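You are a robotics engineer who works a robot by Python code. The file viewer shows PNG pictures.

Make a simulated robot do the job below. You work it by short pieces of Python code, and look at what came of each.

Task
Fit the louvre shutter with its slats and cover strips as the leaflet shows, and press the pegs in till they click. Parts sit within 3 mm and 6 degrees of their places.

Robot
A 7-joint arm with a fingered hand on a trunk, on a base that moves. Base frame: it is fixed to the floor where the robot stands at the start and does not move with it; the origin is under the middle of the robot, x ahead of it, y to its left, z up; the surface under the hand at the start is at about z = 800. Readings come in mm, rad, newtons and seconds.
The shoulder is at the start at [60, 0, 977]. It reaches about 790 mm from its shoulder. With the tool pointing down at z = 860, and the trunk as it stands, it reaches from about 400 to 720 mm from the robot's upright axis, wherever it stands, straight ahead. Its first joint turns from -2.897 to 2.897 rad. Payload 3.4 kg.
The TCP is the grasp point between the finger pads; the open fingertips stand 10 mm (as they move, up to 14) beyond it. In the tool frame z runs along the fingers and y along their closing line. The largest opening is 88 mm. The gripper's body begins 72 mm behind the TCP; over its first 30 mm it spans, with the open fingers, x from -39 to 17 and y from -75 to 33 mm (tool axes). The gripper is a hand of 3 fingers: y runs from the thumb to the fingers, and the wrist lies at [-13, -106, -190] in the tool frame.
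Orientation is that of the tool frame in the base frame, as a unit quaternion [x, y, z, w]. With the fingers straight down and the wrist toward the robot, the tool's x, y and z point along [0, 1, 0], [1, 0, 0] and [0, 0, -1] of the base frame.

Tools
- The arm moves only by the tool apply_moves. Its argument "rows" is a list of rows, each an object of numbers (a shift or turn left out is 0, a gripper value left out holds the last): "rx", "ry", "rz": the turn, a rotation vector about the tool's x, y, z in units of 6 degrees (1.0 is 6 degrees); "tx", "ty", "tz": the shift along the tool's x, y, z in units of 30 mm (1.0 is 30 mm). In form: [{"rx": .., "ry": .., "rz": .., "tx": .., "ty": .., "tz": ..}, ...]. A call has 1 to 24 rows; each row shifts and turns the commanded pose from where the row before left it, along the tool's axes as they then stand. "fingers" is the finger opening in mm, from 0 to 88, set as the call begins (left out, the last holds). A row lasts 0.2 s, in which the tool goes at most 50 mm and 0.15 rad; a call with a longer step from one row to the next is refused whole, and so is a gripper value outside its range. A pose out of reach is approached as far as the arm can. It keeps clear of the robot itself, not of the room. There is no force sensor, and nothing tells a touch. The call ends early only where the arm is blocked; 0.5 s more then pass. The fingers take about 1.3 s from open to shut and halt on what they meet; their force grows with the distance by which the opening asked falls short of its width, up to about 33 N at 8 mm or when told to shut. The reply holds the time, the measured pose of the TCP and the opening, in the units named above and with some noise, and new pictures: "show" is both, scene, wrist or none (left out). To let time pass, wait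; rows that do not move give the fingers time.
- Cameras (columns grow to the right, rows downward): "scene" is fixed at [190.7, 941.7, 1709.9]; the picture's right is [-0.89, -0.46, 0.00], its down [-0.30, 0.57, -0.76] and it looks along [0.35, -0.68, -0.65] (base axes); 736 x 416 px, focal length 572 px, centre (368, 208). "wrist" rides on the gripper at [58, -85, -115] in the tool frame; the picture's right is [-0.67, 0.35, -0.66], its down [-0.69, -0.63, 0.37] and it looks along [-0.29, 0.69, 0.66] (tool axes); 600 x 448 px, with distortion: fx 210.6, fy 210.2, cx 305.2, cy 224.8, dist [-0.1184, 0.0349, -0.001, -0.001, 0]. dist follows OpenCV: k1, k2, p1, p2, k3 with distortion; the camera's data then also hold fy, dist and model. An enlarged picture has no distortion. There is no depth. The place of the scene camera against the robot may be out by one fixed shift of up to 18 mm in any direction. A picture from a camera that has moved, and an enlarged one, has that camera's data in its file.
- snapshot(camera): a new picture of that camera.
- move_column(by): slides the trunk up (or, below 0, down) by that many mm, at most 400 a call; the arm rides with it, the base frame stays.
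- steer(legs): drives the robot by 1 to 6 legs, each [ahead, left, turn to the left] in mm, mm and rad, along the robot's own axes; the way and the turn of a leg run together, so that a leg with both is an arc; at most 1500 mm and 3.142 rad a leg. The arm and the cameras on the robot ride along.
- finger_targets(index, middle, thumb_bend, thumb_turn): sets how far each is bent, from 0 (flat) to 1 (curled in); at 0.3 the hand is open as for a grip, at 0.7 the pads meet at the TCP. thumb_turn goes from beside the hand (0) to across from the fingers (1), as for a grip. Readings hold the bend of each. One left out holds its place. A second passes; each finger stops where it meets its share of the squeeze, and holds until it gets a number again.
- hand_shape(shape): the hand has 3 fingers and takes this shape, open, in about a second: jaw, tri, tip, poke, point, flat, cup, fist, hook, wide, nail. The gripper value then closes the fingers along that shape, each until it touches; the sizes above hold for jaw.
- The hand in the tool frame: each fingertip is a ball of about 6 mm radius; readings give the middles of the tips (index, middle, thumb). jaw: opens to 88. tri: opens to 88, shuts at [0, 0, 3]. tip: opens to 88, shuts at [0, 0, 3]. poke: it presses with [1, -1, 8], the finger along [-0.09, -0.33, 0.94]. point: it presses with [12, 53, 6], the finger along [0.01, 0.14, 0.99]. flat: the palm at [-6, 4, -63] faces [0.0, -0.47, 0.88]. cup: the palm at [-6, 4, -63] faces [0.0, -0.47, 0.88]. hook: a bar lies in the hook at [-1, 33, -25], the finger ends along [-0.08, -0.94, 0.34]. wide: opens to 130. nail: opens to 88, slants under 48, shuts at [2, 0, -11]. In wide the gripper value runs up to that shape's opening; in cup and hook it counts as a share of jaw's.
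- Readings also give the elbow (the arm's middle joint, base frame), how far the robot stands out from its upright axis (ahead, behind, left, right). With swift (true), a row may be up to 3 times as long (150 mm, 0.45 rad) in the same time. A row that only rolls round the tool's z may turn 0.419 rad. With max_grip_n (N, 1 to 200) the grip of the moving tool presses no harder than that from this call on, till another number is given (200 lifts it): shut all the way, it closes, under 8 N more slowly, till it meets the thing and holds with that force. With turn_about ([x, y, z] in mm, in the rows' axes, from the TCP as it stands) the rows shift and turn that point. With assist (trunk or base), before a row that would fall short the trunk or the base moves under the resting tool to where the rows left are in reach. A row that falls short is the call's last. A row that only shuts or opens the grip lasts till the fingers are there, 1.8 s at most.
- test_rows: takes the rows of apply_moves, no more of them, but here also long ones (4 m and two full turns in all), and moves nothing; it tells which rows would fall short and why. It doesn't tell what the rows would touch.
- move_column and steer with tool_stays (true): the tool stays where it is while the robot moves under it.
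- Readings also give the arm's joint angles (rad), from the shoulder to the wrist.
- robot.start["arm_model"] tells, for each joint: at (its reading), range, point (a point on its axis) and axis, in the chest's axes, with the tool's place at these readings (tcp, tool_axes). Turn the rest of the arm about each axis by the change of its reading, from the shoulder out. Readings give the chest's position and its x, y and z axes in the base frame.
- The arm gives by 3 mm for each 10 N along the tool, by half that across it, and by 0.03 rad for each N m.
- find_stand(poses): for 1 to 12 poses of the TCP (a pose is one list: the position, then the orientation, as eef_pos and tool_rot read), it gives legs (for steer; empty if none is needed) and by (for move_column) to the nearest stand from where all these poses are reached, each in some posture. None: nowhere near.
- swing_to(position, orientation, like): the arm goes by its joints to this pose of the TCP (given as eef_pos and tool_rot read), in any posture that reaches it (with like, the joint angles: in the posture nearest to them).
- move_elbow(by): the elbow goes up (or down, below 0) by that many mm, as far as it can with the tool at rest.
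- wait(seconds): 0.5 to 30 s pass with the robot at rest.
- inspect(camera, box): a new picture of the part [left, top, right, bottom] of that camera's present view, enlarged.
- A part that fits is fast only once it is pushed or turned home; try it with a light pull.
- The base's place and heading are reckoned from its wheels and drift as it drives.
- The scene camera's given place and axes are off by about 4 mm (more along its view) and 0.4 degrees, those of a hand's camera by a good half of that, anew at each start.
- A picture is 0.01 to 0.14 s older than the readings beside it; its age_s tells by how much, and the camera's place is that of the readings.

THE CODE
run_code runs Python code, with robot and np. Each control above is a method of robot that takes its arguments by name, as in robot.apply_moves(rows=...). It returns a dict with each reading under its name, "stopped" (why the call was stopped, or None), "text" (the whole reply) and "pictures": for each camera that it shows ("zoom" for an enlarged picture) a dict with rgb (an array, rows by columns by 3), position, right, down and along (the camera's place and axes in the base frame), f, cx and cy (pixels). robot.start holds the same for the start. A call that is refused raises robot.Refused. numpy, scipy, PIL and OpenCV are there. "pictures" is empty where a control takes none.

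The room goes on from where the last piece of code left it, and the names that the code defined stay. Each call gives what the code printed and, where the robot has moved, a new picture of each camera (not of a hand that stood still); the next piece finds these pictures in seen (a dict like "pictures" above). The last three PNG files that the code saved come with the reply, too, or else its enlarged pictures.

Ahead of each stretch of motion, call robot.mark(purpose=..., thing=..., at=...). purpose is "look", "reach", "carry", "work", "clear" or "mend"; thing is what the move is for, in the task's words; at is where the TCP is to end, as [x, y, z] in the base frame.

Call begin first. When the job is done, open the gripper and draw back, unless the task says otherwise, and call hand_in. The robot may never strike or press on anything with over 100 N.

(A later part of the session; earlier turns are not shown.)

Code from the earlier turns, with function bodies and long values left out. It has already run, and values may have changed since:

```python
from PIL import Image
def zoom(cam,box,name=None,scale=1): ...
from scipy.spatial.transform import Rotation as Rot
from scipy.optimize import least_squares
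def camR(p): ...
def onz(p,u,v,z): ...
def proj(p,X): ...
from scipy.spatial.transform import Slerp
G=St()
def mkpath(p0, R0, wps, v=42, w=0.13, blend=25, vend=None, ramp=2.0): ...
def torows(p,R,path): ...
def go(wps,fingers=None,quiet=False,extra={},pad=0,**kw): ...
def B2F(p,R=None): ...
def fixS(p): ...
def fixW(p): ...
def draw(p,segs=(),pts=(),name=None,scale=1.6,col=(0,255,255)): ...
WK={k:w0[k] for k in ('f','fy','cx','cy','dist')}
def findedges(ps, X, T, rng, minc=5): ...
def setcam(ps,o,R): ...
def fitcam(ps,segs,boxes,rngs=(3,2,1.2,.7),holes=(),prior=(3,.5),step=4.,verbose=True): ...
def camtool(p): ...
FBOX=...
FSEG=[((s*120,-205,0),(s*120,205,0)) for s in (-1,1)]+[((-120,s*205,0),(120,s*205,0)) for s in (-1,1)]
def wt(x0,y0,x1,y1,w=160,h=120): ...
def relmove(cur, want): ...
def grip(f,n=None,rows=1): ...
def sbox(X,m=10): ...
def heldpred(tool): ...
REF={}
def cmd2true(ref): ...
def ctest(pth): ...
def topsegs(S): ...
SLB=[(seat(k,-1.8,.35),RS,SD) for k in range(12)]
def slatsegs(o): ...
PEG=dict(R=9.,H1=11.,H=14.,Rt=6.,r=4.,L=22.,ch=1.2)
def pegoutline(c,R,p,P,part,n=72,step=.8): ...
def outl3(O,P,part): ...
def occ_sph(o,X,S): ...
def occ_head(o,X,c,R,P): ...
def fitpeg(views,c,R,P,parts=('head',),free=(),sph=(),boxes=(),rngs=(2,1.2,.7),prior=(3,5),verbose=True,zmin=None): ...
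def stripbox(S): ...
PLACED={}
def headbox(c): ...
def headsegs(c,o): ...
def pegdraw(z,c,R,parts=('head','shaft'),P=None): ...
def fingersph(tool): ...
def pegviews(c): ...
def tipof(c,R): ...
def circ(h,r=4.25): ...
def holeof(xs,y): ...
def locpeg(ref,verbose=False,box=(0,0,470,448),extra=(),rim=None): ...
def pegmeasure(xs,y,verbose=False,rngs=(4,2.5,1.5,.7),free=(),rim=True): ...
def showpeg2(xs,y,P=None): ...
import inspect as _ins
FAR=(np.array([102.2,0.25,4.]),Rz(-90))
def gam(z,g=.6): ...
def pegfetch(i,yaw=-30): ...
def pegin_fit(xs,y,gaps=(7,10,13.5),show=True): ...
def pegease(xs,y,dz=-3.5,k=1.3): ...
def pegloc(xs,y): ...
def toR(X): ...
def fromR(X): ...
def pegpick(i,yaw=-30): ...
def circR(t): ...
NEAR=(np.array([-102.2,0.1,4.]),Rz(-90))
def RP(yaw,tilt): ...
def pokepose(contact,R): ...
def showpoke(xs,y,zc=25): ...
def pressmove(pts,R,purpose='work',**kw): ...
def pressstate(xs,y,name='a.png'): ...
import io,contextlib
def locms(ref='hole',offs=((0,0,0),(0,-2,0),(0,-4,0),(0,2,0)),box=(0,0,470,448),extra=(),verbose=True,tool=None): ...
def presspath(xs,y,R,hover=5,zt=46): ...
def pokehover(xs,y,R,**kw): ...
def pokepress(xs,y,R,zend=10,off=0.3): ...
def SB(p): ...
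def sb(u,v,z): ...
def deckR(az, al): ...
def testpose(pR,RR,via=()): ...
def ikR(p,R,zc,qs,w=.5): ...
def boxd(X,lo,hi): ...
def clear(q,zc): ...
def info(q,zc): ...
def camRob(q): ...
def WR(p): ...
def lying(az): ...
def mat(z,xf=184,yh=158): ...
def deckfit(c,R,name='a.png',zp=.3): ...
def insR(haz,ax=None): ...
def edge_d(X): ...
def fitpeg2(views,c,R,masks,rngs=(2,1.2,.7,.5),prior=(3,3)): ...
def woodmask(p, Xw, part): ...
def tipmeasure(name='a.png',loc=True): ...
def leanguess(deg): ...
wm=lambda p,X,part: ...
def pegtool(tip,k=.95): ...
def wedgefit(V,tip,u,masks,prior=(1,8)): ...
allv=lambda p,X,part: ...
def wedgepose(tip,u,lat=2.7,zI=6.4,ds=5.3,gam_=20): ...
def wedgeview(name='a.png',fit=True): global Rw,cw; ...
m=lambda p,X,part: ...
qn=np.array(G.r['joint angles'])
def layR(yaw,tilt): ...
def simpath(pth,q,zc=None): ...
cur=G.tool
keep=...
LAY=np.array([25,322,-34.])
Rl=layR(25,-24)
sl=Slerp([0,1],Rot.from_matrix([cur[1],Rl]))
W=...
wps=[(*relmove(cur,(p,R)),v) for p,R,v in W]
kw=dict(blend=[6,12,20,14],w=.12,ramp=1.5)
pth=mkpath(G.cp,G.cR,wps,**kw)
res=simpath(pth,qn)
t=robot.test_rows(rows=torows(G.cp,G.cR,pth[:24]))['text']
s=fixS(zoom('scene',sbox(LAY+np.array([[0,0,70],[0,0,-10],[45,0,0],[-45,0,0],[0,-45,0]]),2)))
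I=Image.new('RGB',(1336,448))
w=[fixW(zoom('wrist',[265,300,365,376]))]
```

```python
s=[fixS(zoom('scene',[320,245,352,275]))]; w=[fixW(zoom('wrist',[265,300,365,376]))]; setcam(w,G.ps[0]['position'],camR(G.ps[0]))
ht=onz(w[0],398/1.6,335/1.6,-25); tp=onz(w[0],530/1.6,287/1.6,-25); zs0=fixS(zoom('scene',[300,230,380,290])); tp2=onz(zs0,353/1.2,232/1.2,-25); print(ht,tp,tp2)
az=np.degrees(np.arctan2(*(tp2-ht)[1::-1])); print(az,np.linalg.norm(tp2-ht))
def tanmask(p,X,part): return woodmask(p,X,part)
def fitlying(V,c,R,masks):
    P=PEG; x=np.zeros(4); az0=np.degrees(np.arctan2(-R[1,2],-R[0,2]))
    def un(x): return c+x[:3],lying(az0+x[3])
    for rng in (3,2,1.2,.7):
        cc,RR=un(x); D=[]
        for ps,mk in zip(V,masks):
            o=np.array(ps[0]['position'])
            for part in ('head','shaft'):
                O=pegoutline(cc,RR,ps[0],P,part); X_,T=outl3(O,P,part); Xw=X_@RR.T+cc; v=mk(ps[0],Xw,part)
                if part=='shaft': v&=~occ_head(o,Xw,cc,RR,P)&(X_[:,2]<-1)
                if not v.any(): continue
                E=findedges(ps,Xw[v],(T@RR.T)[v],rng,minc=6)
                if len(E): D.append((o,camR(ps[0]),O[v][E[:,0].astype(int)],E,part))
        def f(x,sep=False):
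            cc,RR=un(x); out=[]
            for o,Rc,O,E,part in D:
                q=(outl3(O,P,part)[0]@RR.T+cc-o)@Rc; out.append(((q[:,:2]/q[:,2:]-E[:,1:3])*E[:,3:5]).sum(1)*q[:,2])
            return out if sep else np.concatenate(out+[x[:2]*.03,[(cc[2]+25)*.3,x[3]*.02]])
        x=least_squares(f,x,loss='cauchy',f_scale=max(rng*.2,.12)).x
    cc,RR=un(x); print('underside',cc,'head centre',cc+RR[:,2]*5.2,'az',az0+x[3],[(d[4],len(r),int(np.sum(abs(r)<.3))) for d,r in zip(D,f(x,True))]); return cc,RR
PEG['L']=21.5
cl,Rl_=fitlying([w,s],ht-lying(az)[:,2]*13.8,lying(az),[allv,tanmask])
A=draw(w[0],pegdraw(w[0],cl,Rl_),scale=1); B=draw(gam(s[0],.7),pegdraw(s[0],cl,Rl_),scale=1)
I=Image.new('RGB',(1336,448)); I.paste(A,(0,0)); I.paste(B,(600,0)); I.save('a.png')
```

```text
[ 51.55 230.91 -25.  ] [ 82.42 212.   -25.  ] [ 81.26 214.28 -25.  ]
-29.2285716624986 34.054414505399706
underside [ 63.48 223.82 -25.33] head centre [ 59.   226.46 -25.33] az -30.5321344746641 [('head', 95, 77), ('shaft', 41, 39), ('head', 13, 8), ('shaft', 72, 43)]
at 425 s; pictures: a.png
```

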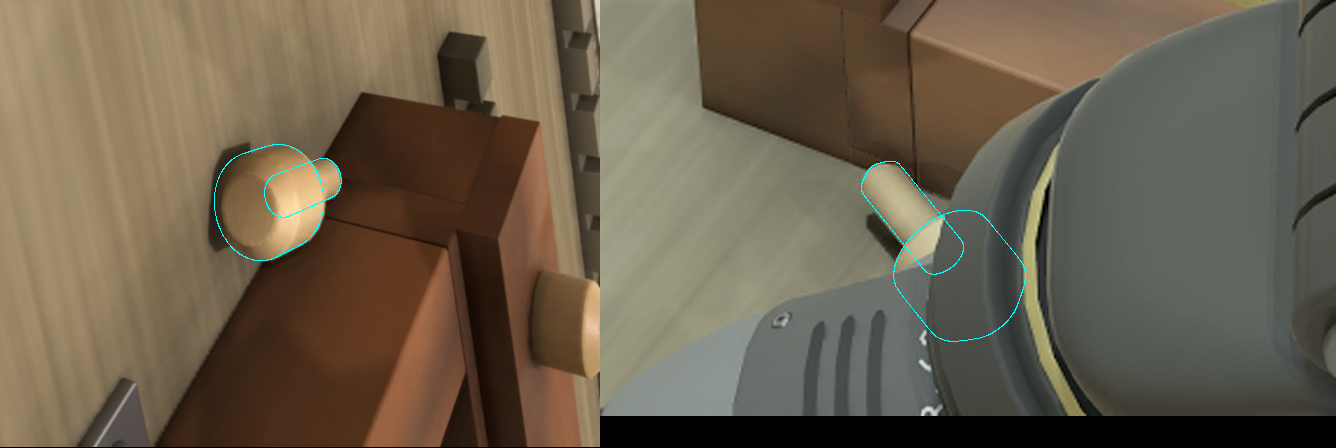

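```python
def pickB(a,al,be):
    s=np.array([np.cos(np.radians(a)),np.sin(np.radians(a)),0]); up=np.array([0,0,1.]); al=np.radians(al)
    z=s*np.sin(al)-up*np.cos(al); x=-s*np.cos(al)-up*np.sin(al); R=np.c_[x,np.cross(z,x),z]
    Rb_=Rot.from_rotvec(s*np.radians(be)).as_matrix()@R
    return Rb_ if Rb_[2,1]*be<=0 else Rot.from_rotvec(-s*np.radians(be)).as_matrix()@R
AZ=-30.5; HC=cl+Rl_[:,2]*5.2; HC[2]=-25.1
R1=pickB(AZ,42,12); print(R1.round(2))
PC=np.array([-.38,.4,4.4])
sdir=-Rl_[:,2]; ydir=np.cross([0,0,1.],sdir); M1=HC-sdir*1.0+[0,0,3.2]+ydir*1.6
p1=M1-R1@PC
def handpts(p,R,op=24):
    hw=(op+12.4)/2; d={'index':[-.4,hw,5],'thumb':[-.4,-hw,3.7],'thumbDIP':[0,-hw-7,-18],'thumbPIP':[0,-hw-22,-42],'thenar':[17,-75,-72],'cam':[58,-85,-115]}
    return {k:(p+R@np.array(v,float)).round(1).tolist() for k,v in d.items()}
print(handpts(p1,R1))
qn=np.array(G.r['joint angles']); cur=G.tool
hov=relmove(cur,(p1+[-6,8,22],R1)); sl=Slerp([0,1],Rot.from_matrix([cur[1],R1]))
wps=[(*relmove(cur,((cur[0]+p1)/2+[-5,8,34],sl(.6).as_matrix())),20),(*hov,14)]
pth=mkpath(G.cp,G.cR,wps,blend=20,w=.12,ramp=1.5); res=simpath(pth,qn); print(len(pth),*res)
for p_,R_ in pth[::2]: print(handpts(*B2F(p_,R_))['cam'],end=' ')
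R2=pickB(AZ,42,0); p2=HC+ydir*48-R2@PC; a2=relmove(cur,(p2,R2)); r2=simpath(mkpath(*hov,[a2]),res[0]); print('\nregrip',*r2,handpts(p2,R2))
axB=R2.T@Rl_[:,2]; print(axB)
for h_ in (90,110,130):
    Ri=insR(h_,axB); pi=np.array([-102,170,9+26.7+5])-Ri@PC; ai=relmove(cur,(pi,Ri))
    print('insert',h_,*simpath(mkpath(*a2,[(a2[0]+[0,0,70],a2[1]),(ai[0]+[0,30,20],ai[1]),ai]),r2[0]),handpts(pi,Ri,16))
```

```text
[[-0.71  0.5   0.5 ]
 [ 0.26  0.84 -0.47]
 [-0.65 -0.21 -0.73]]
{'index': [68.1, 243.1, -26.0], 'thumb': [49.4, 213.0, -17.5], 'thumbDIP': [34.8, 217.5, -0.5], 'thumbPIP': [15.4, 216.2, 20.0], 'thenar': [-28.9, 205.4, 37.9], 'cam': [-84.4, 227.8, 44.4]}
9 [-1.18  0.42 -0.72  1.36  0.06  0.7  -0.88] 0 [ 209.   94. 1005.] [1.58 1.33 1.67 0.94 2.74 0.99 2.12]
[-94.5, 374.4, 77.8] [-99.8, 341.0, 83.6] [-100.5, 300.3, 84.7] [-96.0, 261.8, 73.5] [-92.2, 238.5, 66.0] 
regrip [-1.11  0.47 -0.64  1.41  0.19  0.42 -0.87] 0 [222. 101. 997.] [1.69 1.59 1.85 1.16 2.67 1.34 2.13] {'index': [92.8, 282.9, -25.5], 'thumb': [73.6, 252.0, -24.6], 'thumbDIP': [57.2, 253.5, -8.7], 'thumbPIP': [35.8, 248.7, 9.1], 'thenar': [-10.1, 235.3, 20.0], 'cam': [-66.2, 256.8, 24.6]}
[ 0.74  0.   -0.67]
insert 90 [-1.02 -0.53 -0.66  2.19  0.37  0.52  0.24] 0 [  82. -109. 1016.] [1.68 0.94 1.84 0.38 2.49 1.33 2.13] {'index': [-88.2, 170.4, 40.3], 'thumb': [-116.6, 169.5, 41.1], 'thumbDIP': [-123.6, 153.6, 56.0], 'thumbPIP': [-138.6, 135.8, 72.0], 'thenar': [-177.4, 124.8, 104.7], 'cam': [-187.4, 120.3, 163.9]}
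insert 110 [-0.91 -0.22 -0.77  1.98  0.9   0.98 -0.44] 0 [ 124.  -51. 1037.] [1.76 1.24 1.79 0.58 1.96 1.02 2.13] {'index': [-89.2, 175.1, 40.3], 'thumb': [-115.5, 164.5, 41.1], 'thumbDIP': [-116.7, 147.2, 56.0], 'thumbPIP': [-124.7, 125.3, 72.0], 'thenar': [-157.4, 101.7, 104.7], 'cam': [-165.3, 94.1, 163.9]}
insert 130 [-0.63  0.11 -0.64  1.72  1.09  1.46 -0.71] 0 [ 189.    2. 1033.] [1.76 1.57 1.91 0.85 1.77 0.54 2.13] {'index': [-91.7, 179.2, 40.3], 'thumb': [-112.8, 160.2, 41.1], 'thumbDIP': [-108.0, 143.6, 56.0], 'thumbPIP': [-108.0, 120.2, 72.0], 'thenar': [-130.7, 86.9, 104.7], 'cam': [-135.5, 77.0, 163.9]}
at 425 s; pictures: none, as the robot has not moved
```

```python
robot.mark(purpose='mend',thing='peg',at=hov[0].tolist())
r=go(wps,fingers=25,blend=20,w=.12,ramp=1.5,pad=1); print(r['fingertips'],r['bend'],r['elbow'])
def wcam(): return dict(WK,position=G.ps[0]['position'],right=G.ps[0]['right'],down=G.ps[0]['down'],along=G.ps[0]['along'])
def lyingview(fit=True,name='a.png',offs=((3,-2.5,-1.5),(0,-1,0),(5,-3,-2))):
    global cl,Rl_
    ps=wt(0,0,470,448); o0=np.array(ps[0]['position']); R0_=camR(ps[0])
    segs=FSEG+topsegs(FAR)+topsegs(NEAR)+[s for c in PLACED.values() for s in headsegs(c,o0)]+slatsegs(o0)+[(np.array([-120,205,-34.]),np.array([-24,205,-34.])),(np.array([24,205,-34.]),np.array([120,205,-34.])),(np.array([120,205,-34.]),np.array([120,205,9.]))]
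    bx=FBOX+SLB+[stripbox(FAR),stripbox(NEAR),(np.array([0,212,-20.]),np.eye(3),(44,18,30)),(cl,Rl_,(19,19,44))]; best=None
    for d in offs:
        setcam(ps,o0+d,R0_); f=io.StringIO()
        with contextlib.redirect_stdout(f): fitcam(ps,segs,bx,rngs=(2,1.2,.7))
        t=f.getvalue(); n=int(t.split('inl')[1].split()[0]); print((np.array(ps[0]['position'])-o0).round(2),t.strip().split(' n ')[1][:24],end=' | ')
        if best is None or n>best[0]: best=(n,np.array(ps[0]['position']),camR(ps[0]))
    setcam(ps,best[1],best[2]); G.ps=ps; G.tool=camtool(ps[0]); REF['hole']=(G.cp.copy(),G.cR.copy())+G.tool; print('tool',G.tool[0])
    uv=proj(wcam(),(cl+G.tool[0])/2).astype(int)
    w=[fixW(zoom('wrist',[int(uv[0])-55,int(uv[1])-41,int(uv[0])+55,int(uv[1])+41]))]; setcam(w,G.ps[0]['position'],camR(G.ps[0]))
    s=[fixS(zoom('scene',sbox(cl+np.array([[0,0,45],[0,0,-25],[35,0,0],[-35,0,0]]),2)))]
    sph=[x for i,x in enumerate(fingersph(G.tool)) if not 5<=i<10]; m=lambda p,X,part: ~occ_sph(np.array(p['position']),X,sph)
    if fit: cl,Rl_=fitlying([w,s],cl,Rl_,[m,woodmask])
    tips=[(G.tool[0]+G.tool[1]@(np.array(G.r['fingertips'][i])+o_),r_) for i,o_,r_ in ((0,[-.5,-.4,1.15],5.75),(2,[-.3,1.3,.9],6.5))]; print('tips F',[t[0].round(1) for t in tips])
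    A=draw(gam(w[0],.8),pegdraw(w[0],cl,Rl_)+segs[-3:],pts=tips,scale=1.3); B=draw(gam(s[0],.7),pegdraw(s[0],cl,Rl_),pts=tips,scale=1.4).crop((240,0,800,582))
    I=Image.new('RGB',(1340,582)); I.paste(A,(0,0)); I.paste(B,(780,0)); I.save(name); G.V=(w[0],s[0])
lyingview(fit=False)
```

```text
10 rows t 427.2 stop None pos [632.1 222.5 837.3] err [-1.42  1.08  1.07] rot err(deg) [-0.14  0.16  0.24] w 24.9 q [-1.17  0.41 -0.7   1.36  0.05  0.7  -0.88]
[[-0.2, 18.4, 3.0], [-7.7, -2.0, -39.8], [0.1, -19.3, 1.9]] [0.58, 0.93, 0.58, 1.0] [207.7, 92.8, 1003.9]
[ 6.95 -2.26 -1.21] 135 inl 117 med 0.07 hol | [ 7.21 -2.2  -1.27] 134 inl 118 med 0.08 hol | [ 7.46 -2.14 -1.34] 132 inl 120 med 0.08 hol | tool [ 53.59 239.23   0.89]
tips F [array([ 65.1, 252.2,  -5.6]), array([ 46.1, 222.7,   2.9])]
at 427 s; pictures: scene, wrist, a.png
```

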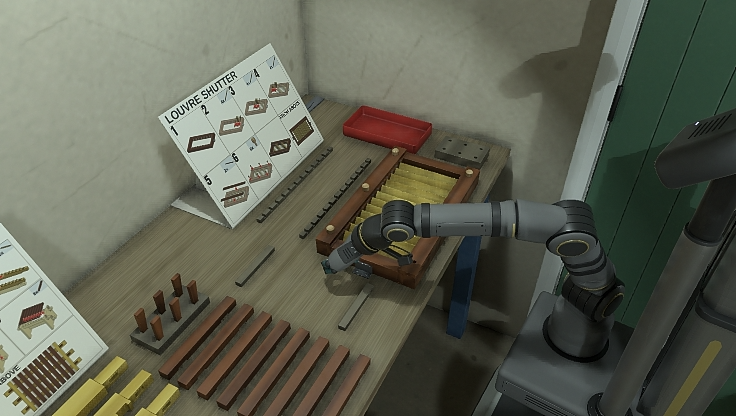

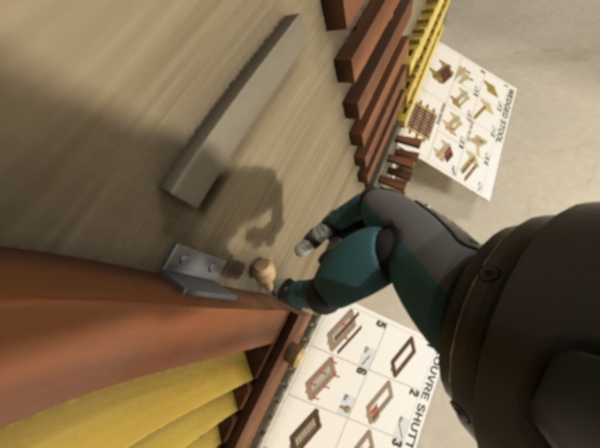

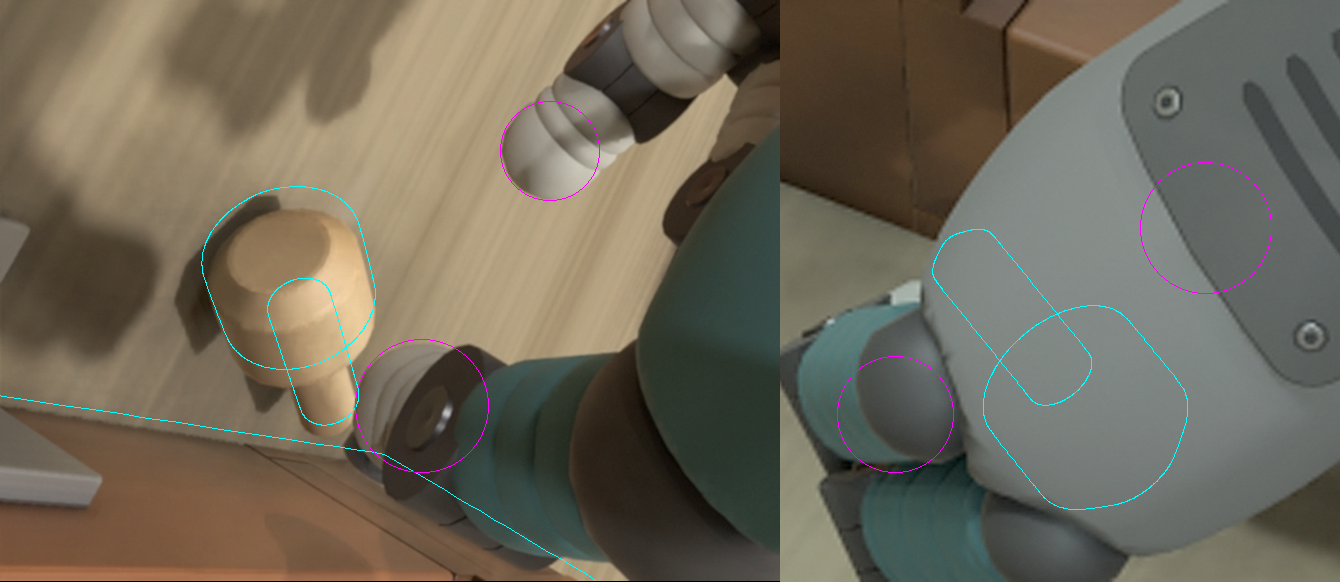

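```python
w,s=G.V
sph=[x for i,x in enumerate(fingersph(G.tool)) if not 5<=i<10]; m=lambda p,X,part: ~occ_sph(np.array(p['position']),X,sph)
cA,RA_=fitlying([[w]],cl+[0,-2,0],Rl_,[m])
cB,RB_,_=fitpeg([[w]],cA,RA_,PEG,('head','shaft'),sph=sph,rngs=(1.5,1,.6),prior=(10,3)); print('free depth head centre',cB+RB_[:,2]*5.2)
A=draw(gam(w,.8),pegdraw(w,cA,RA_),scale=1.3)
z=[fixW(zoom('wrist',[130,230,370,410]))]; setcam(z,G.ps[0]['position'],camR(G.ps[0])); o0=np.array(z[0]['position'])
segs=FSEG+topsegs(FAR)+topsegs(NEAR)+[s for c in PLACED.values() for s in headsegs(c,o0)]+slatsegs(o0)+[(np.array([-120,205,-34.]),np.array([120,205,-34.]))]
B=draw(gam(z[0],.7),segs,scale=2); A.save('a.png'); B.save('b.png')
```

```text
underside [ 70.29 221.4  -28.13] head centre [ 65.81 224.05 -28.13] az -30.607602709838023 [('head', 98, 92), ('shaft', 35, 35)]
peg [ 69.74 221.43 -27.81] axis [-0.86  0.5   0.02] {} [('head', 98, 92), ('shaft', 33, 33)]
free depth head centre [ 65.25 224.05 -27.71]
at 427 s; pictures: a.png, b.png
```

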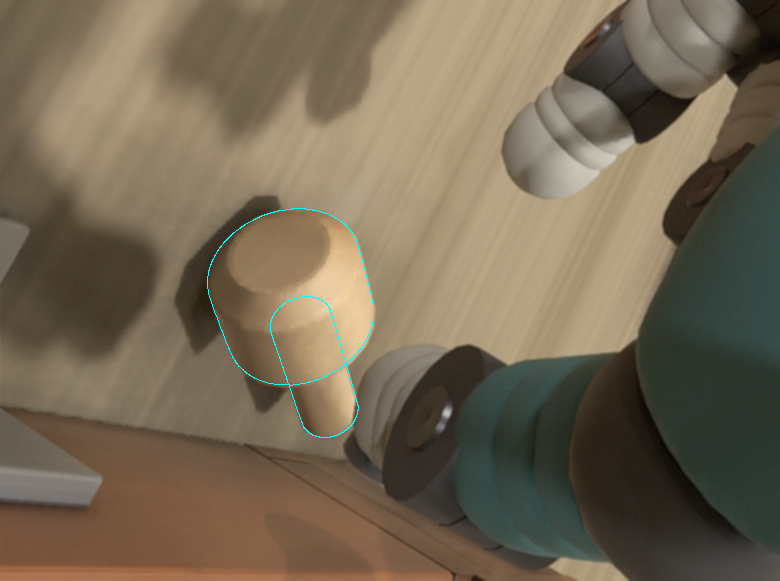

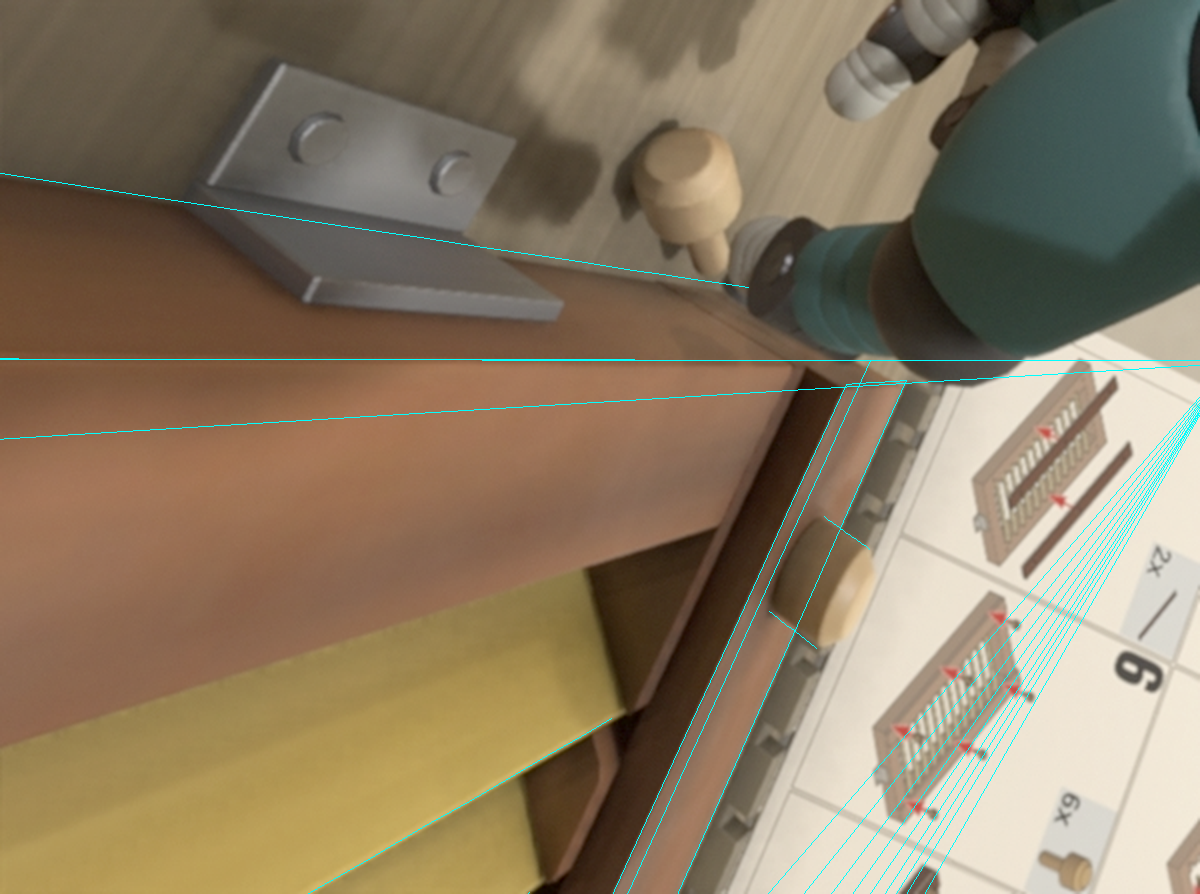

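```python
def locly(usepeg=True,offs=((5,-2.5,-1.5),(2,-1,0),(5,0,-2)),verbose=True):
    ps=wt(0,0,470,448); o0=np.array(ps[0]['position']); R0_=camR(ps[0])
    V3=lambda *a: np.array(a,float)
    segs=[(V3(-80,205,0),V3(80,205,0)),(V3(-80,175,0),V3(80,175,0)),(V3(80,143,0),V3(80,175,0)),(V3(80,175,0),V3(80,205,0)),(V3(-120,205,-34),V3(-24,205,-34)),(V3(24,205,-34),V3(120,205,-34))]+topsegs(FAR)+[s for c in PLACED.values() for s in headsegs(c,o0)]*2+slatsegs(o0)
    bx=FBOX+SLB+[stripbox(FAR),stripbox(NEAR),(np.array([0,212,-20.]),np.eye(3),(44,18,30))]; best=None
    for d in offs:
        setcam(ps,o0+d,R0_); sg=segs+(pegdraw(ps[0],cl,Rl_,parts=('head',)) if usepeg else []); f=io.StringIO()
        with contextlib.redirect_stdout(f): fitcam(ps,sg,bx,rngs=(3,2,1.2,.7),step=2.)
        t=f.getvalue(); n=int(t.split('inl')[1].split()[0])
        if verbose: print((np.array(ps[0]['position'])-o0).round(2),t.strip().split('] [')[1][:44],camtool(ps[0])[0])
        if best is None or n>best[0]: best=(n,np.array(ps[0]['position']),camR(ps[0]))
    setcam(ps,best[1],best[2]); G.ps=ps; G.tool=camtool(ps[0]); REF['hole']=(G.cp.copy(),G.cR.copy())+G.tool; G.segs=segs
def showly(name='a.png'):
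    uv=proj(wcam(),(cl+G.tool[0])/2).astype(int)
    w=[fixW(zoom('wrist',[int(uv[0])-70,int(uv[1])-48,int(uv[0])+70,int(uv[1])+57]))]; setcam(w,G.ps[0]['position'],camR(G.ps[0]))
    tips=[(G.tool[0]+G.tool[1]@(np.array(G.r['fingertips'][i])+o_),r_) for i,o_,r_ in ((0,[-.5,-.4,1.15],5.75),(2,[-.3,1.3,.9],6.5))]; print('tips F',[t[0].round(1) for t in tips])
    draw(gam(w[0],.8),pegdraw(w[0],cl,Rl_)+G.segs,pts=tips,scale=1.7,name=name); G.w=w[0]
locly(); showly()
```

```text
[-0.11 -3.2   0.84]  0.71  0.2  -0.16] n 526 inl 403 med 0.12 ho [ 46.36 240.92   3.91]
[-0.1  -3.19  0.83]  0.7   0.21 -0.16] n 526 inl 401 med 0.12 ho [ 46.36 240.92   3.89]
[ 0.11 -3.17  0.79]  0.67  0.23 -0.17] n 523 inl 399 med 0.12 ho [ 46.56 240.88   3.8 ]
tips F [array([ 57.7, 254.1,  -2.4]), array([ 39.1, 224.3,   5.6])]
at 427 s; pictures: a.png
```

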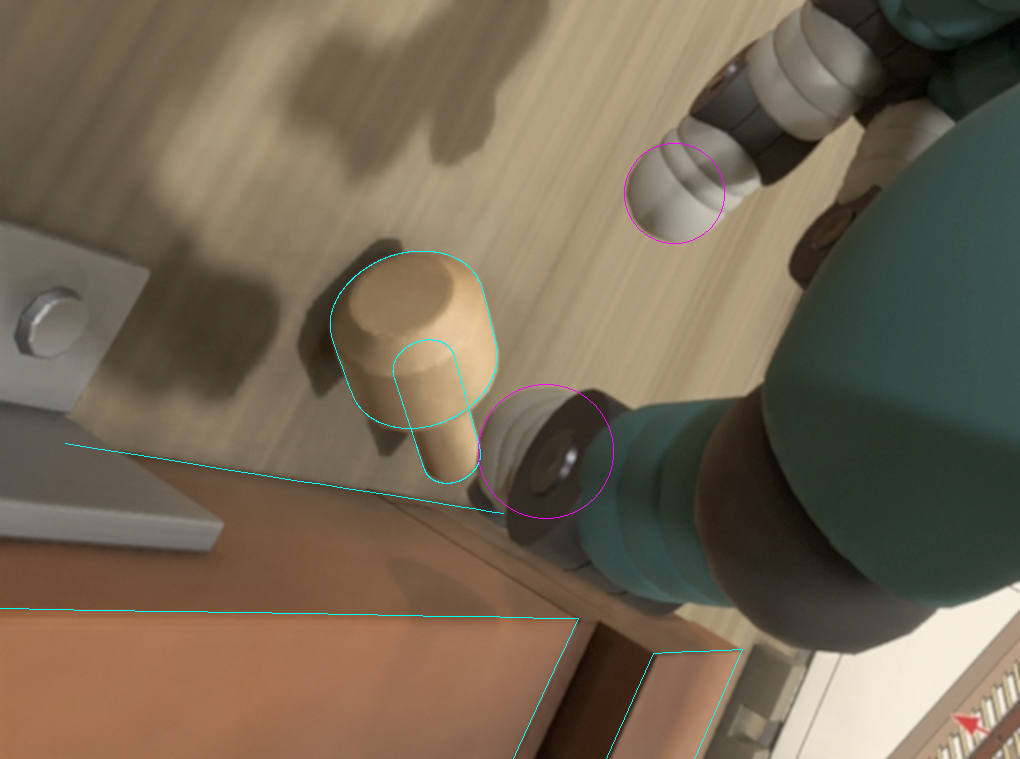

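```python
G.tool=(G.tool[0]+[.6,0,-.4],G.tool[1])
M1=HC-sdir*0.8+[0,0,3.2]+ydir*2.6; p1=M1-R1@PC
a=relmove(G.tool,(p1,R1)); robot.mark(purpose='mend',thing='peg',at=a[0].tolist())
r=go([(a[0]+G.RF@[-1.5,1.5,9],a[1],7),(*a,3.5)],blend=3,ramp=1,pad=1); print(r['fingertips'])
locly(offs=((0,-3,0),(2,-1,0))); print('pinch centre - target',G.tool[0]+G.tool[1]@PC-M1); showly()
```

```text
8 rows t 428.8 stop None pos [643.1 213.1 814.6] err [-0.39  1.68  0.75] rot err(deg) [-0.07 -0.33  0.02] w 24.9 q [-1.17  0.44 -0.74  1.41  0.1   0.63 -0.92]
[[-0.2, 18.4, 3.0], [-7.7, -2.0, -39.8], [0.1, -19.3, 1.9]]
[-1.02 -2.72  0.27]  0.44 -0.08  0.07] n 451 inl 361 med 0.12 ho [ 55.91 231.01 -18.57]
[-1.11 -2.78  0.28]  0.5  -0.1   0.09] n 451 inl 365 med 0.12 ho [ 55.85 231.05 -18.5 ]
pinch centre - target [-1.09  0.11  0.39]
tips F [array([ 67.4, 244.1, -24.7]), array([ 48.5, 214.5, -16.7])]
at 429 s; pictures: scene, wrist, a.png
```

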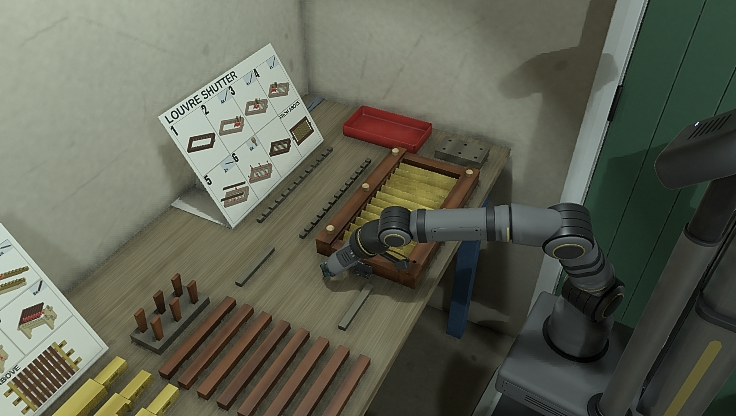

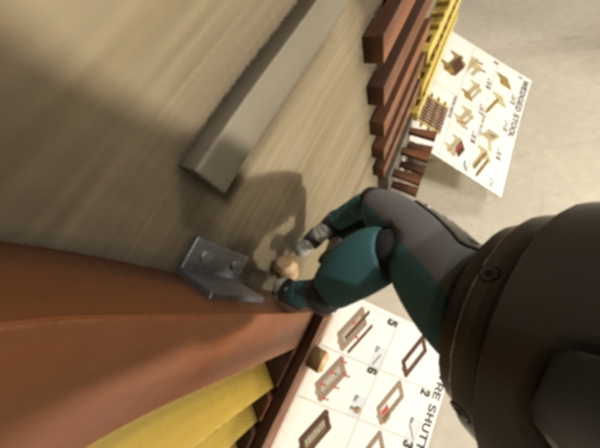

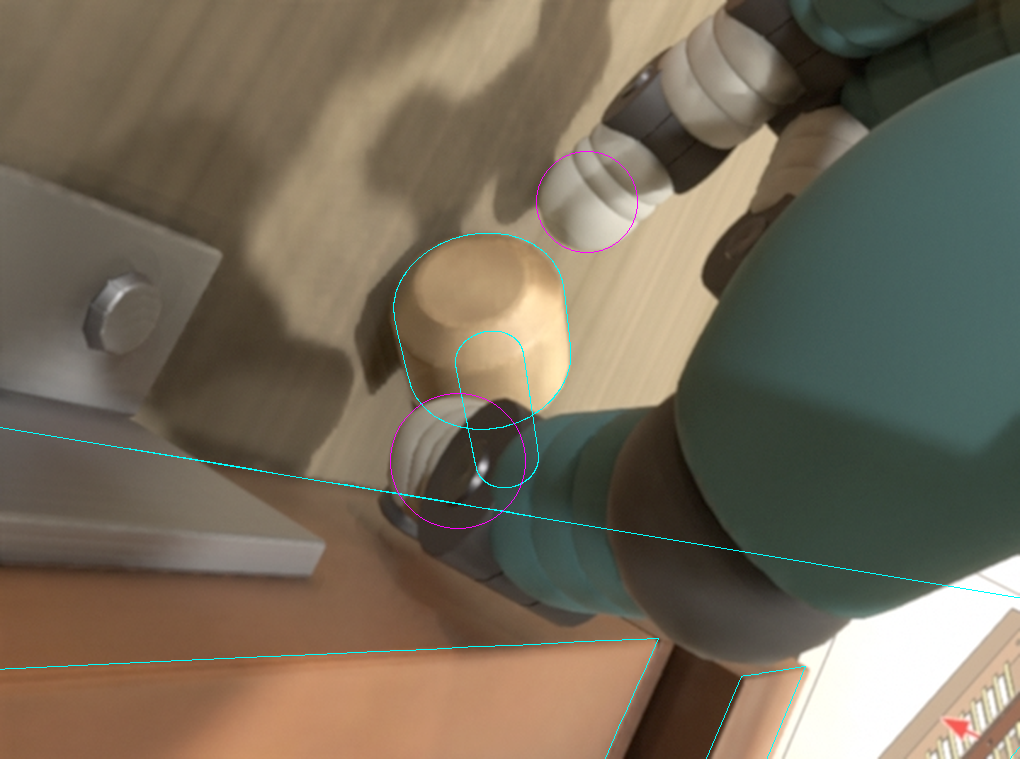

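```python
robot.mark(purpose='mend',thing='peg',at=G.cp.tolist())
r=go([(G.cp+G.RF@(sdir*2.0+[0,0,-1.1]),G.cR,2.5)],ramp=1)
grip(13,5,rows=2)
locly(usepeg=False,offs=((0,-3,0),(-1,-2,0))); showly()
```

```text
2 rows t 429.5 stop None pos [645.  212.6 812.9] err [-0.21  2.2   0.15] rot err(deg) [ 0.11 -0.11  0.03] w 24.9 q [-1.16  0.45 -0.73  1.41  0.1   0.63 -0.92]
t 430.8 stop None pos [645.1 212.6 813. ] err [-0.11  2.2   0.25] rot err(deg) [ 0.05 -0.19  0.16] w 16.0 q [-1.16  0.45 -0.73  1.41  0.1   0.63 -0.92]
tips [[0.1, 11.8, 3.8], [-6.8, -2.8, -45.5], [0.2, -14.2, 2.4]] [0.64, 0.97, 0.62, 1.0]
[ 1.46 -2.9   0.11]  0.07 -0.   -0.05] n 380 inl 331 med 0.05 ho [ 58.2  230.13 -20.55]
[ 1.45 -2.89  0.13]  0.07  0.01 -0.06] n 380 inl 328 med 0.05 ho [ 58.18 230.14 -20.54]
tips F [array([ 66.7, 237.3, -26.2]), array([ 53.5, 217.7, -20.2])]
at 431 s; pictures: scene, wrist, a.png
```

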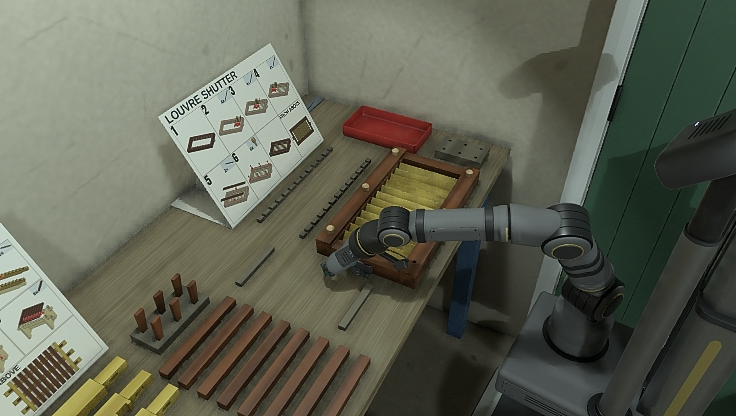

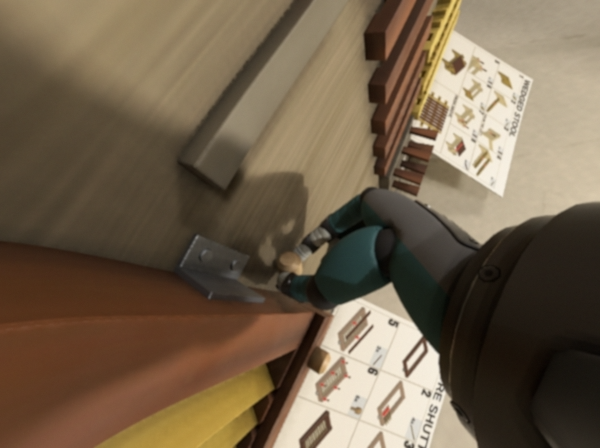

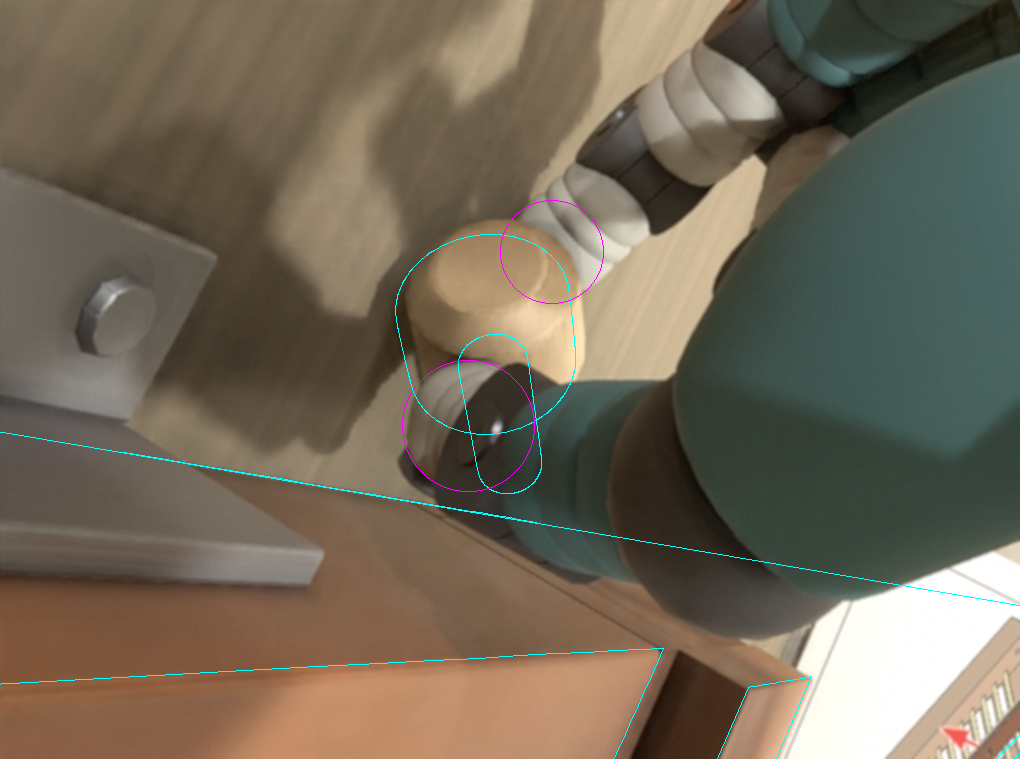

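```python
cur=G.tool; cl2=cl+ydir*1.9; G.hold=(cur[1].T@(cl2-cur[0]),cur[1].T@Rl_); axB=G.hold[1][:,2]; print(G.hold[0]+axB*5.2,axB)
Ri=insR(90,axB); sl=Slerp([0,1],Rot.from_matrix([cur[1],Ri])); pm=np.array([15,268,34.])
W=[(cur[0]+ydir*6+[0,0,6],cur[1],5),(cur[0]+ydir*26+[0,0,22],sl(.08).as_matrix(),12),(np.array([48,268,22.]),sl(.55).as_matrix(),14),(pm,Ri,14)]
wps=[(*relmove(cur,(p,R)),v) for p,R,v in W]; kw=dict(blend=[3,10,12],w=.11,ramp=1.5); pth=mkpath(G.cp,G.cR,wps,**kw); res=simpath(pth,np.array(G.r['joint angles'])); print(len(pth),*res)
for p_,R_ in pth[::3]:
    t=(cur[0]+G.RF.T@(p_-G.cp),G.RF.T@R_@G.cR.T@G.RF@cur[1]); c_,R__=heldpred(t); print('tip',tipof(c_,R__).round(),'cam',handpts(*t)['cam'])
t=robot.test_rows(rows=torows(G.cp,G.cR,pth[:24]))['text']; print(t[:60])
```

```text
[1.4  0.16 5.31] [ 0.74 -0.   -0.68]
22 [-0.93  0.18 -0.61  1.67  1.02  0.61 -0.08] 0 [ 194.   33. 1028.] [1.7  1.52 1.83 0.9  1.84 1.13 2.08]
tip [ 84. 216. -24.] cam [-82.4, 229.1, 42.9]
tip [ 92. 230. -11.] cam [-70.9, 246.8, 63.4]
tip [ 84. 240.  -6.] cam [-65.9, 259.9, 89.9]
tip [ 72. 247.  -5.] cam [-63.9, 262.9, 111.4]
tip [ 58. 254.  -4.] cam [-62.2, 259.7, 129.8]
tip [ 42. 261.  -2.] cam [-62.9, 249.4, 143.2]
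tip [ 26. 267.   1.] cam [-66.1, 234.7, 151.5]
tip [ 15. 273.   5.] cam [-69.9, 222.5, 154.6]
every row is in reach
fingertips at the last pose, as now be
at 431 s; pictures: scene, wrist
```

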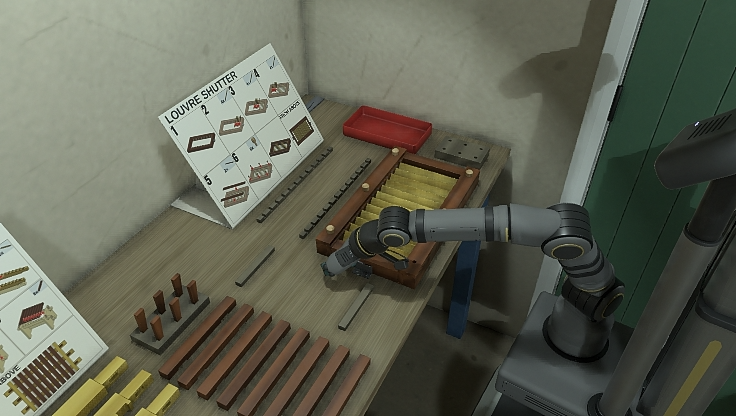

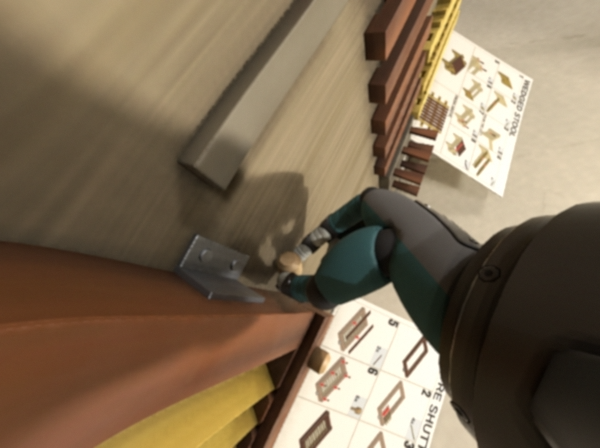

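```python
robot.mark(purpose='carry',thing='peg',at=wps[-1][0].tolist())
r=go(wps,pad=1,**kw); print(r['fingertips'],r['bend'],r['elbow'])
def heldview(name='a.png',loc=True,offs=((.5,-2.5,-.5),(0,0,0),(2,-2,-2)),rngs=(3,2,1.2,.7),hole=True):
    c,R=heldpred(cmd2true('hole'))
    if loc: locms(offs=offs,extra=[(c-R[:,2]*11,R,(9,9,24)),(c+[0,0,6],R,(20,20,16))])
    c,R=heldpred(G.tool); V=pegviews(c); h=holeof(-102,170)
    sph=[s for i,s in enumerate(fingersph(G.tool)) if not 5<=i<10]; wm=lambda p,X,part: ~occ_sph(np.array(p['position']),X,sph)&((X[:,2]>9.6)|(not hole))
    c,R=fitpeg3(V,c,R,[wm,wm],rngs=rngs); G.c,G.R=c,R; G.hold=(G.tool[1].T@(c-G.tool[0]),G.tool[1].T@R)
    mid=(np.array(G.r['fingertips'][0])+G.r['fingertips'][2])/2+[-.4,.45,1.0]; d=G.hold[0]+G.hold[1][:,2]*5.2-mid; al=d@G.hold[1][:,2]
    print('tip-hole',tipof(c,R)-h,'head',c-[-102,170,9],'tilt',np.degrees(R[:2,2]),'| head centre - pinch: along %.1f across %.1f'%(al,d@np.cross([0,1,0],G.hold[1][:,2])),G.pinl)
    tips=[(G.tool[0]+G.tool[1]@(np.array(G.r['fingertips'][i])+o_),r_) for i,o_,r_ in ((0,[-.5,-.4,1.15],5.75),(2,[-.3,1.3,.9],6.5))]
    A=draw(gam(V[0][0],.8),pegdraw(V[0][0],c,R)+circ(h),pts=tips,scale=1.3); B=draw(gam(V[1][0],.7),pegdraw(V[1][0],c,R)+circ(h),pts=tips,scale=1.4).crop((260,0,760,582))
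    I=Image.new('RGB',(1280,582)); I.paste(A,(0,0)); I.paste(B,(780,0)); I.save(name)
exec(_ins.getsource(fitpeg2).replace('fitpeg2','fitpeg3').replace("&(Xw[:,2]>9.6)",""),globals())
heldview(hole=False)
```

```text
23 rows t 435.7 stop None pos [600.7 248.9 867.3] err [-1.44  0.52 -0.02] rot err(deg) [-0.06  0.04  0.02] w 16.0 q [-0.88  0.17 -0.56  1.66  0.99  0.61 -0.06]
[[0.2, 13.1, 3.1], [-6.8, -2.8, -45.5], [0.3, -13.3, 2.6]] [0.64, 0.97, 0.63, 1.0] [193.3, 28.6, 1027.4]
loc [ 0.59 -0.81  3.1 ] 41 inl 37 med 0.07 holes [] tool [ 20.18 269.12  42.07]
tip-hole [125.18 105.17   3.94] head [123.34 104.98  25.34] tilt [-5.41 -0.88] | head centre - pinch: along 0.1 across -3.0 [('head', 69, 64), ('head', 48, 23), ('shaft', 41, 22)]
at 436 s; pictures: scene, wrist, a.png
```

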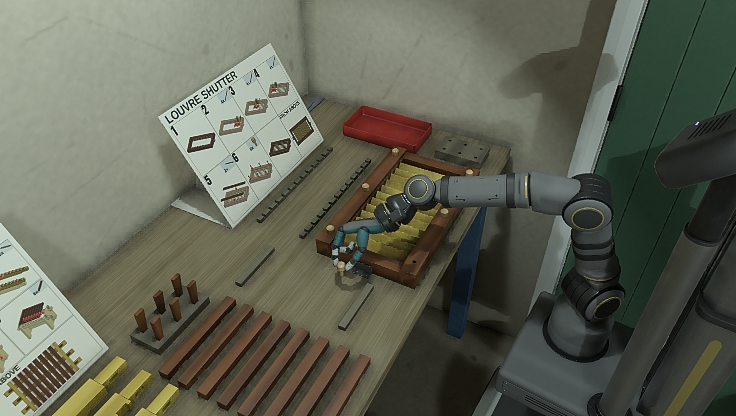

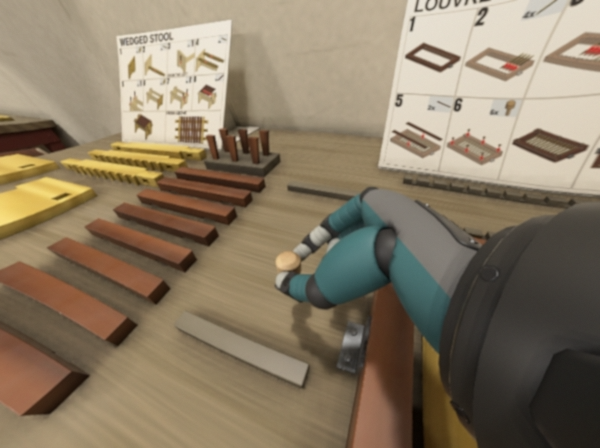

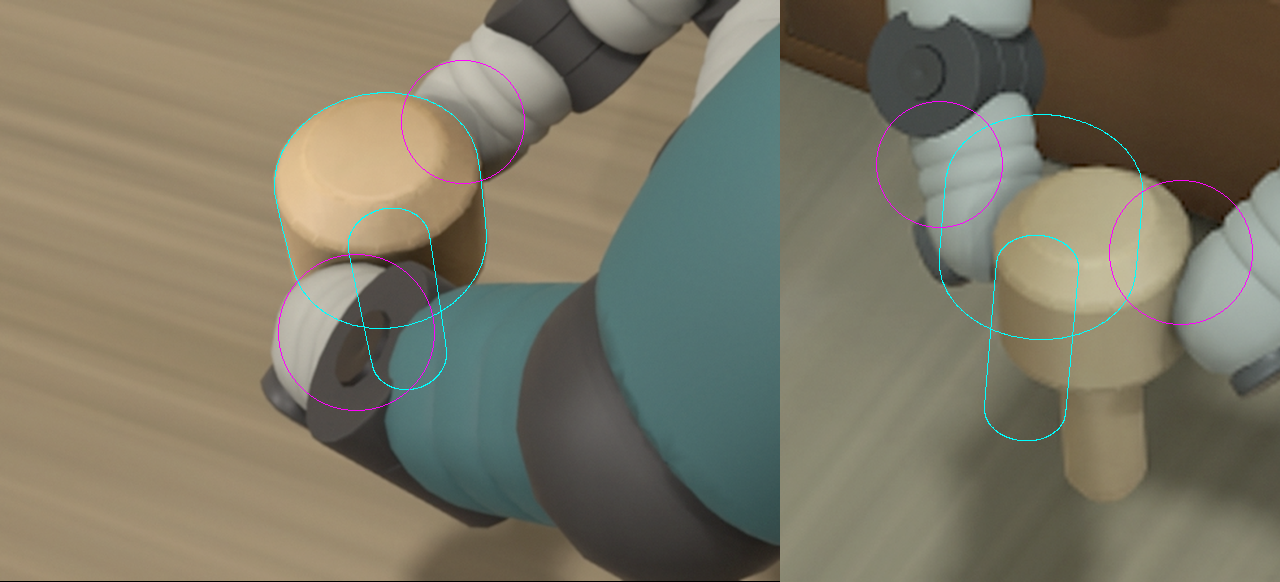

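```python
hold_w=(G.hold[0].copy(),G.hold[1].copy()); print(hold_w[0],hold_w[1][:,2])
ps=[fixW(robot.snapshot(camera='wrist')['pictures']['wrist'])]; t=camtool(ps[0]); print(t[0])
G.hold=(np.array([1.4,0.1,5.3])-axB*5.2+np.cross([0,1,0],axB)*(-.7),cur[1].T@Rl_)
tool=(t[0]+[.7,-2,0],t[1]); c,R=heldpred(tool); print(c)
s=[fixS(zoom('scene',sbox(c+np.array([[0,0,22],[0,0,-32],[20,0,0],[-20,0,0]]),2)))]
sph=[s_ for i,s_ in enumerate(fingersph(tool)) if not 5<=i<10]; wm=lambda p,X,part: ~occ_sph(np.array(p['position']),X,sph)
for L_ in (21.,21.5,22,22.5):
    PEG['L']=L_; c1,R1_=fitpeg3([s],c,R,[wm],rngs=(4,2.5,1.5,.7),prior=(.8,1.5)); print(L_,c1-c,np.degrees(R1_[:2,2]),G.pinl)
PEG['L']=21.7; c1,R1_=fitpeg3([s],c,R,[wm],rngs=(4,2.5,1.5,.7),prior=(.8,1.5))
tool=(tool[0]+c1-c,tool[1]); tips=[(tool[0]+tool[1]@(np.array(G.r['fingertips'][i])+o_),r_) for i,o_,r_ in ((0,[-.5,-.4,1.15],5.75),(2,[-.3,1.3,.9],6.5))]
draw(gam(s[0],.7),pegdraw(s[0],c1,R1_),pts=tips,scale=1.5,name='a.png')
G.tool=tool; REF['hole']=(G.cp.copy(),G.cR.copy())+tool; G.c,G.R=c1,R1_; G.hold=(tool[1].T@(c1-tool[0]),tool[1].T@R1_)
```

```text
[-1.76  0.91  9.56] [ 0.72 -0.05 -0.69]
[ 14.52 269.17  35.01]
[ 15.28 272.71  27.25]
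21.0 [1.41 0.   0.09] [ 1.35 -0.89] [('head', 85, 80), ('shaft', 60, 60)]
21.5 [ 1.45 -0.06  0.13] [0.77 0.04] [('head', 85, 79), ('shaft', 62, 62)]
22 [ 1.48 -0.11  0.19] [0.19 0.99] [('head', 85, 79), ('shaft', 62, 62)]
22.5 [ 1.54 -0.2   0.17] [-0.38  1.92] [('head', 75, 66), ('shaft', 62, 62)]
at 436 s; pictures: a.png
```

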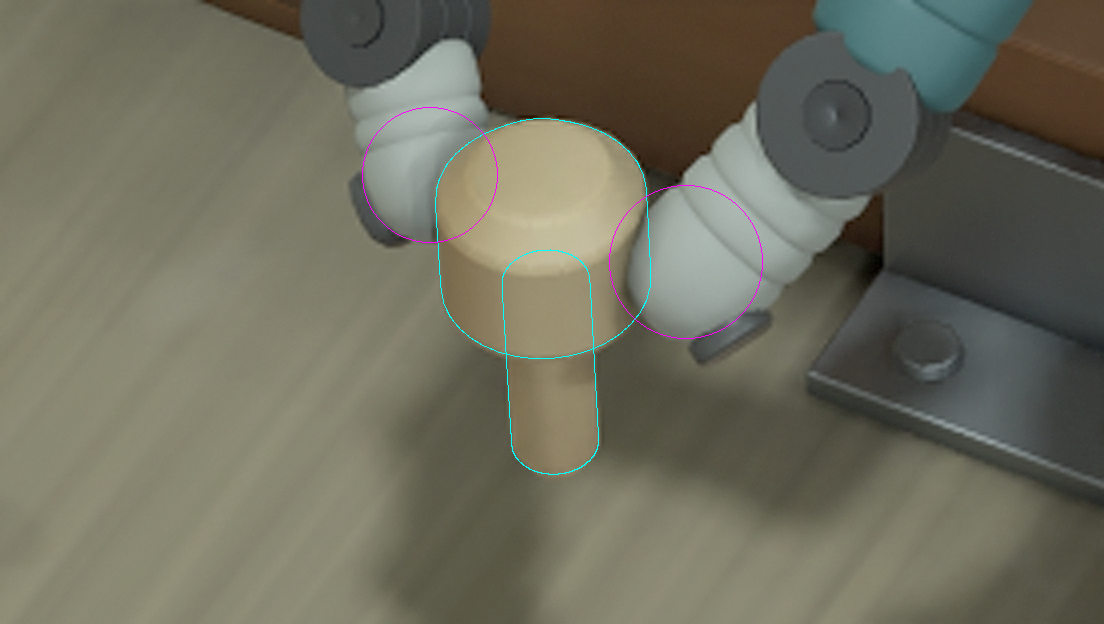

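```python
h=holeof(-102,170); a=relmove(G.tool,pegtool(h+[0,0,6.5],.8)); hi=relmove(G.tool,pegtool(h+[12,16,17],.8))
wps=[((G.cp+hi[0])/2+[0,0,9],hi[1],22),(*hi,20),(*a,7)]; kw=dict(blend=[30,8],w=.05,ramp=1.6); pth=mkpath(G.cp,G.cR,wps,**kw); res=simpath(pth,np.array(G.r['joint angles'])); print(len(pth),*res)
robot.mark(purpose='carry',thing='peg',at=a[0].tolist())
r=go(wps,pad=1,**kw); print(r['fingertips'],r['bend'],r['elbow'])
heldview(offs=((.5,-2.5,-.5),(0,0,0),(2,-2,-2),(2,-3,1)))
```

```text
12 [-0.77 -0.44 -0.5   2.17  0.64  0.59  0.01] 0 [  74.  -75. 1026.] [1.97 1.03 2.01 0.39 1.87 1.41 2.93]
13 rows t 438.4 stop None pos [481.7 145.2 879.1] err [-1.53 -1.06  2.04] rot err(deg) [-0.52  0.2  -0.  ] w 16.0 q [-0.83 -0.46 -0.55  2.16  0.56  0.59  0.08]
[[0.2, 13.1, 3.1], [-6.8, -2.8, -45.5], [0.3, -13.3, 2.6]] [0.64, 0.97, 0.63, 1.0] [76.4, -81.6, 1023.0]
loc [ 0.77 -3.73  1.75] 227 inl 218 med 0.07 holes [] tool [-102.39  162.86   47.31]
tip-hole [-0.02 -1.01  7.23] head [ 0.41 -0.96 28.92] tilt [ 0.65 -0.26] | head centre - pinch: along -1.5 across -3.4 [('head', 67, 31), ('head', 83, 80), ('shaft', 69, 66)]
at 438 s; pictures: scene, wrist, a.png
```

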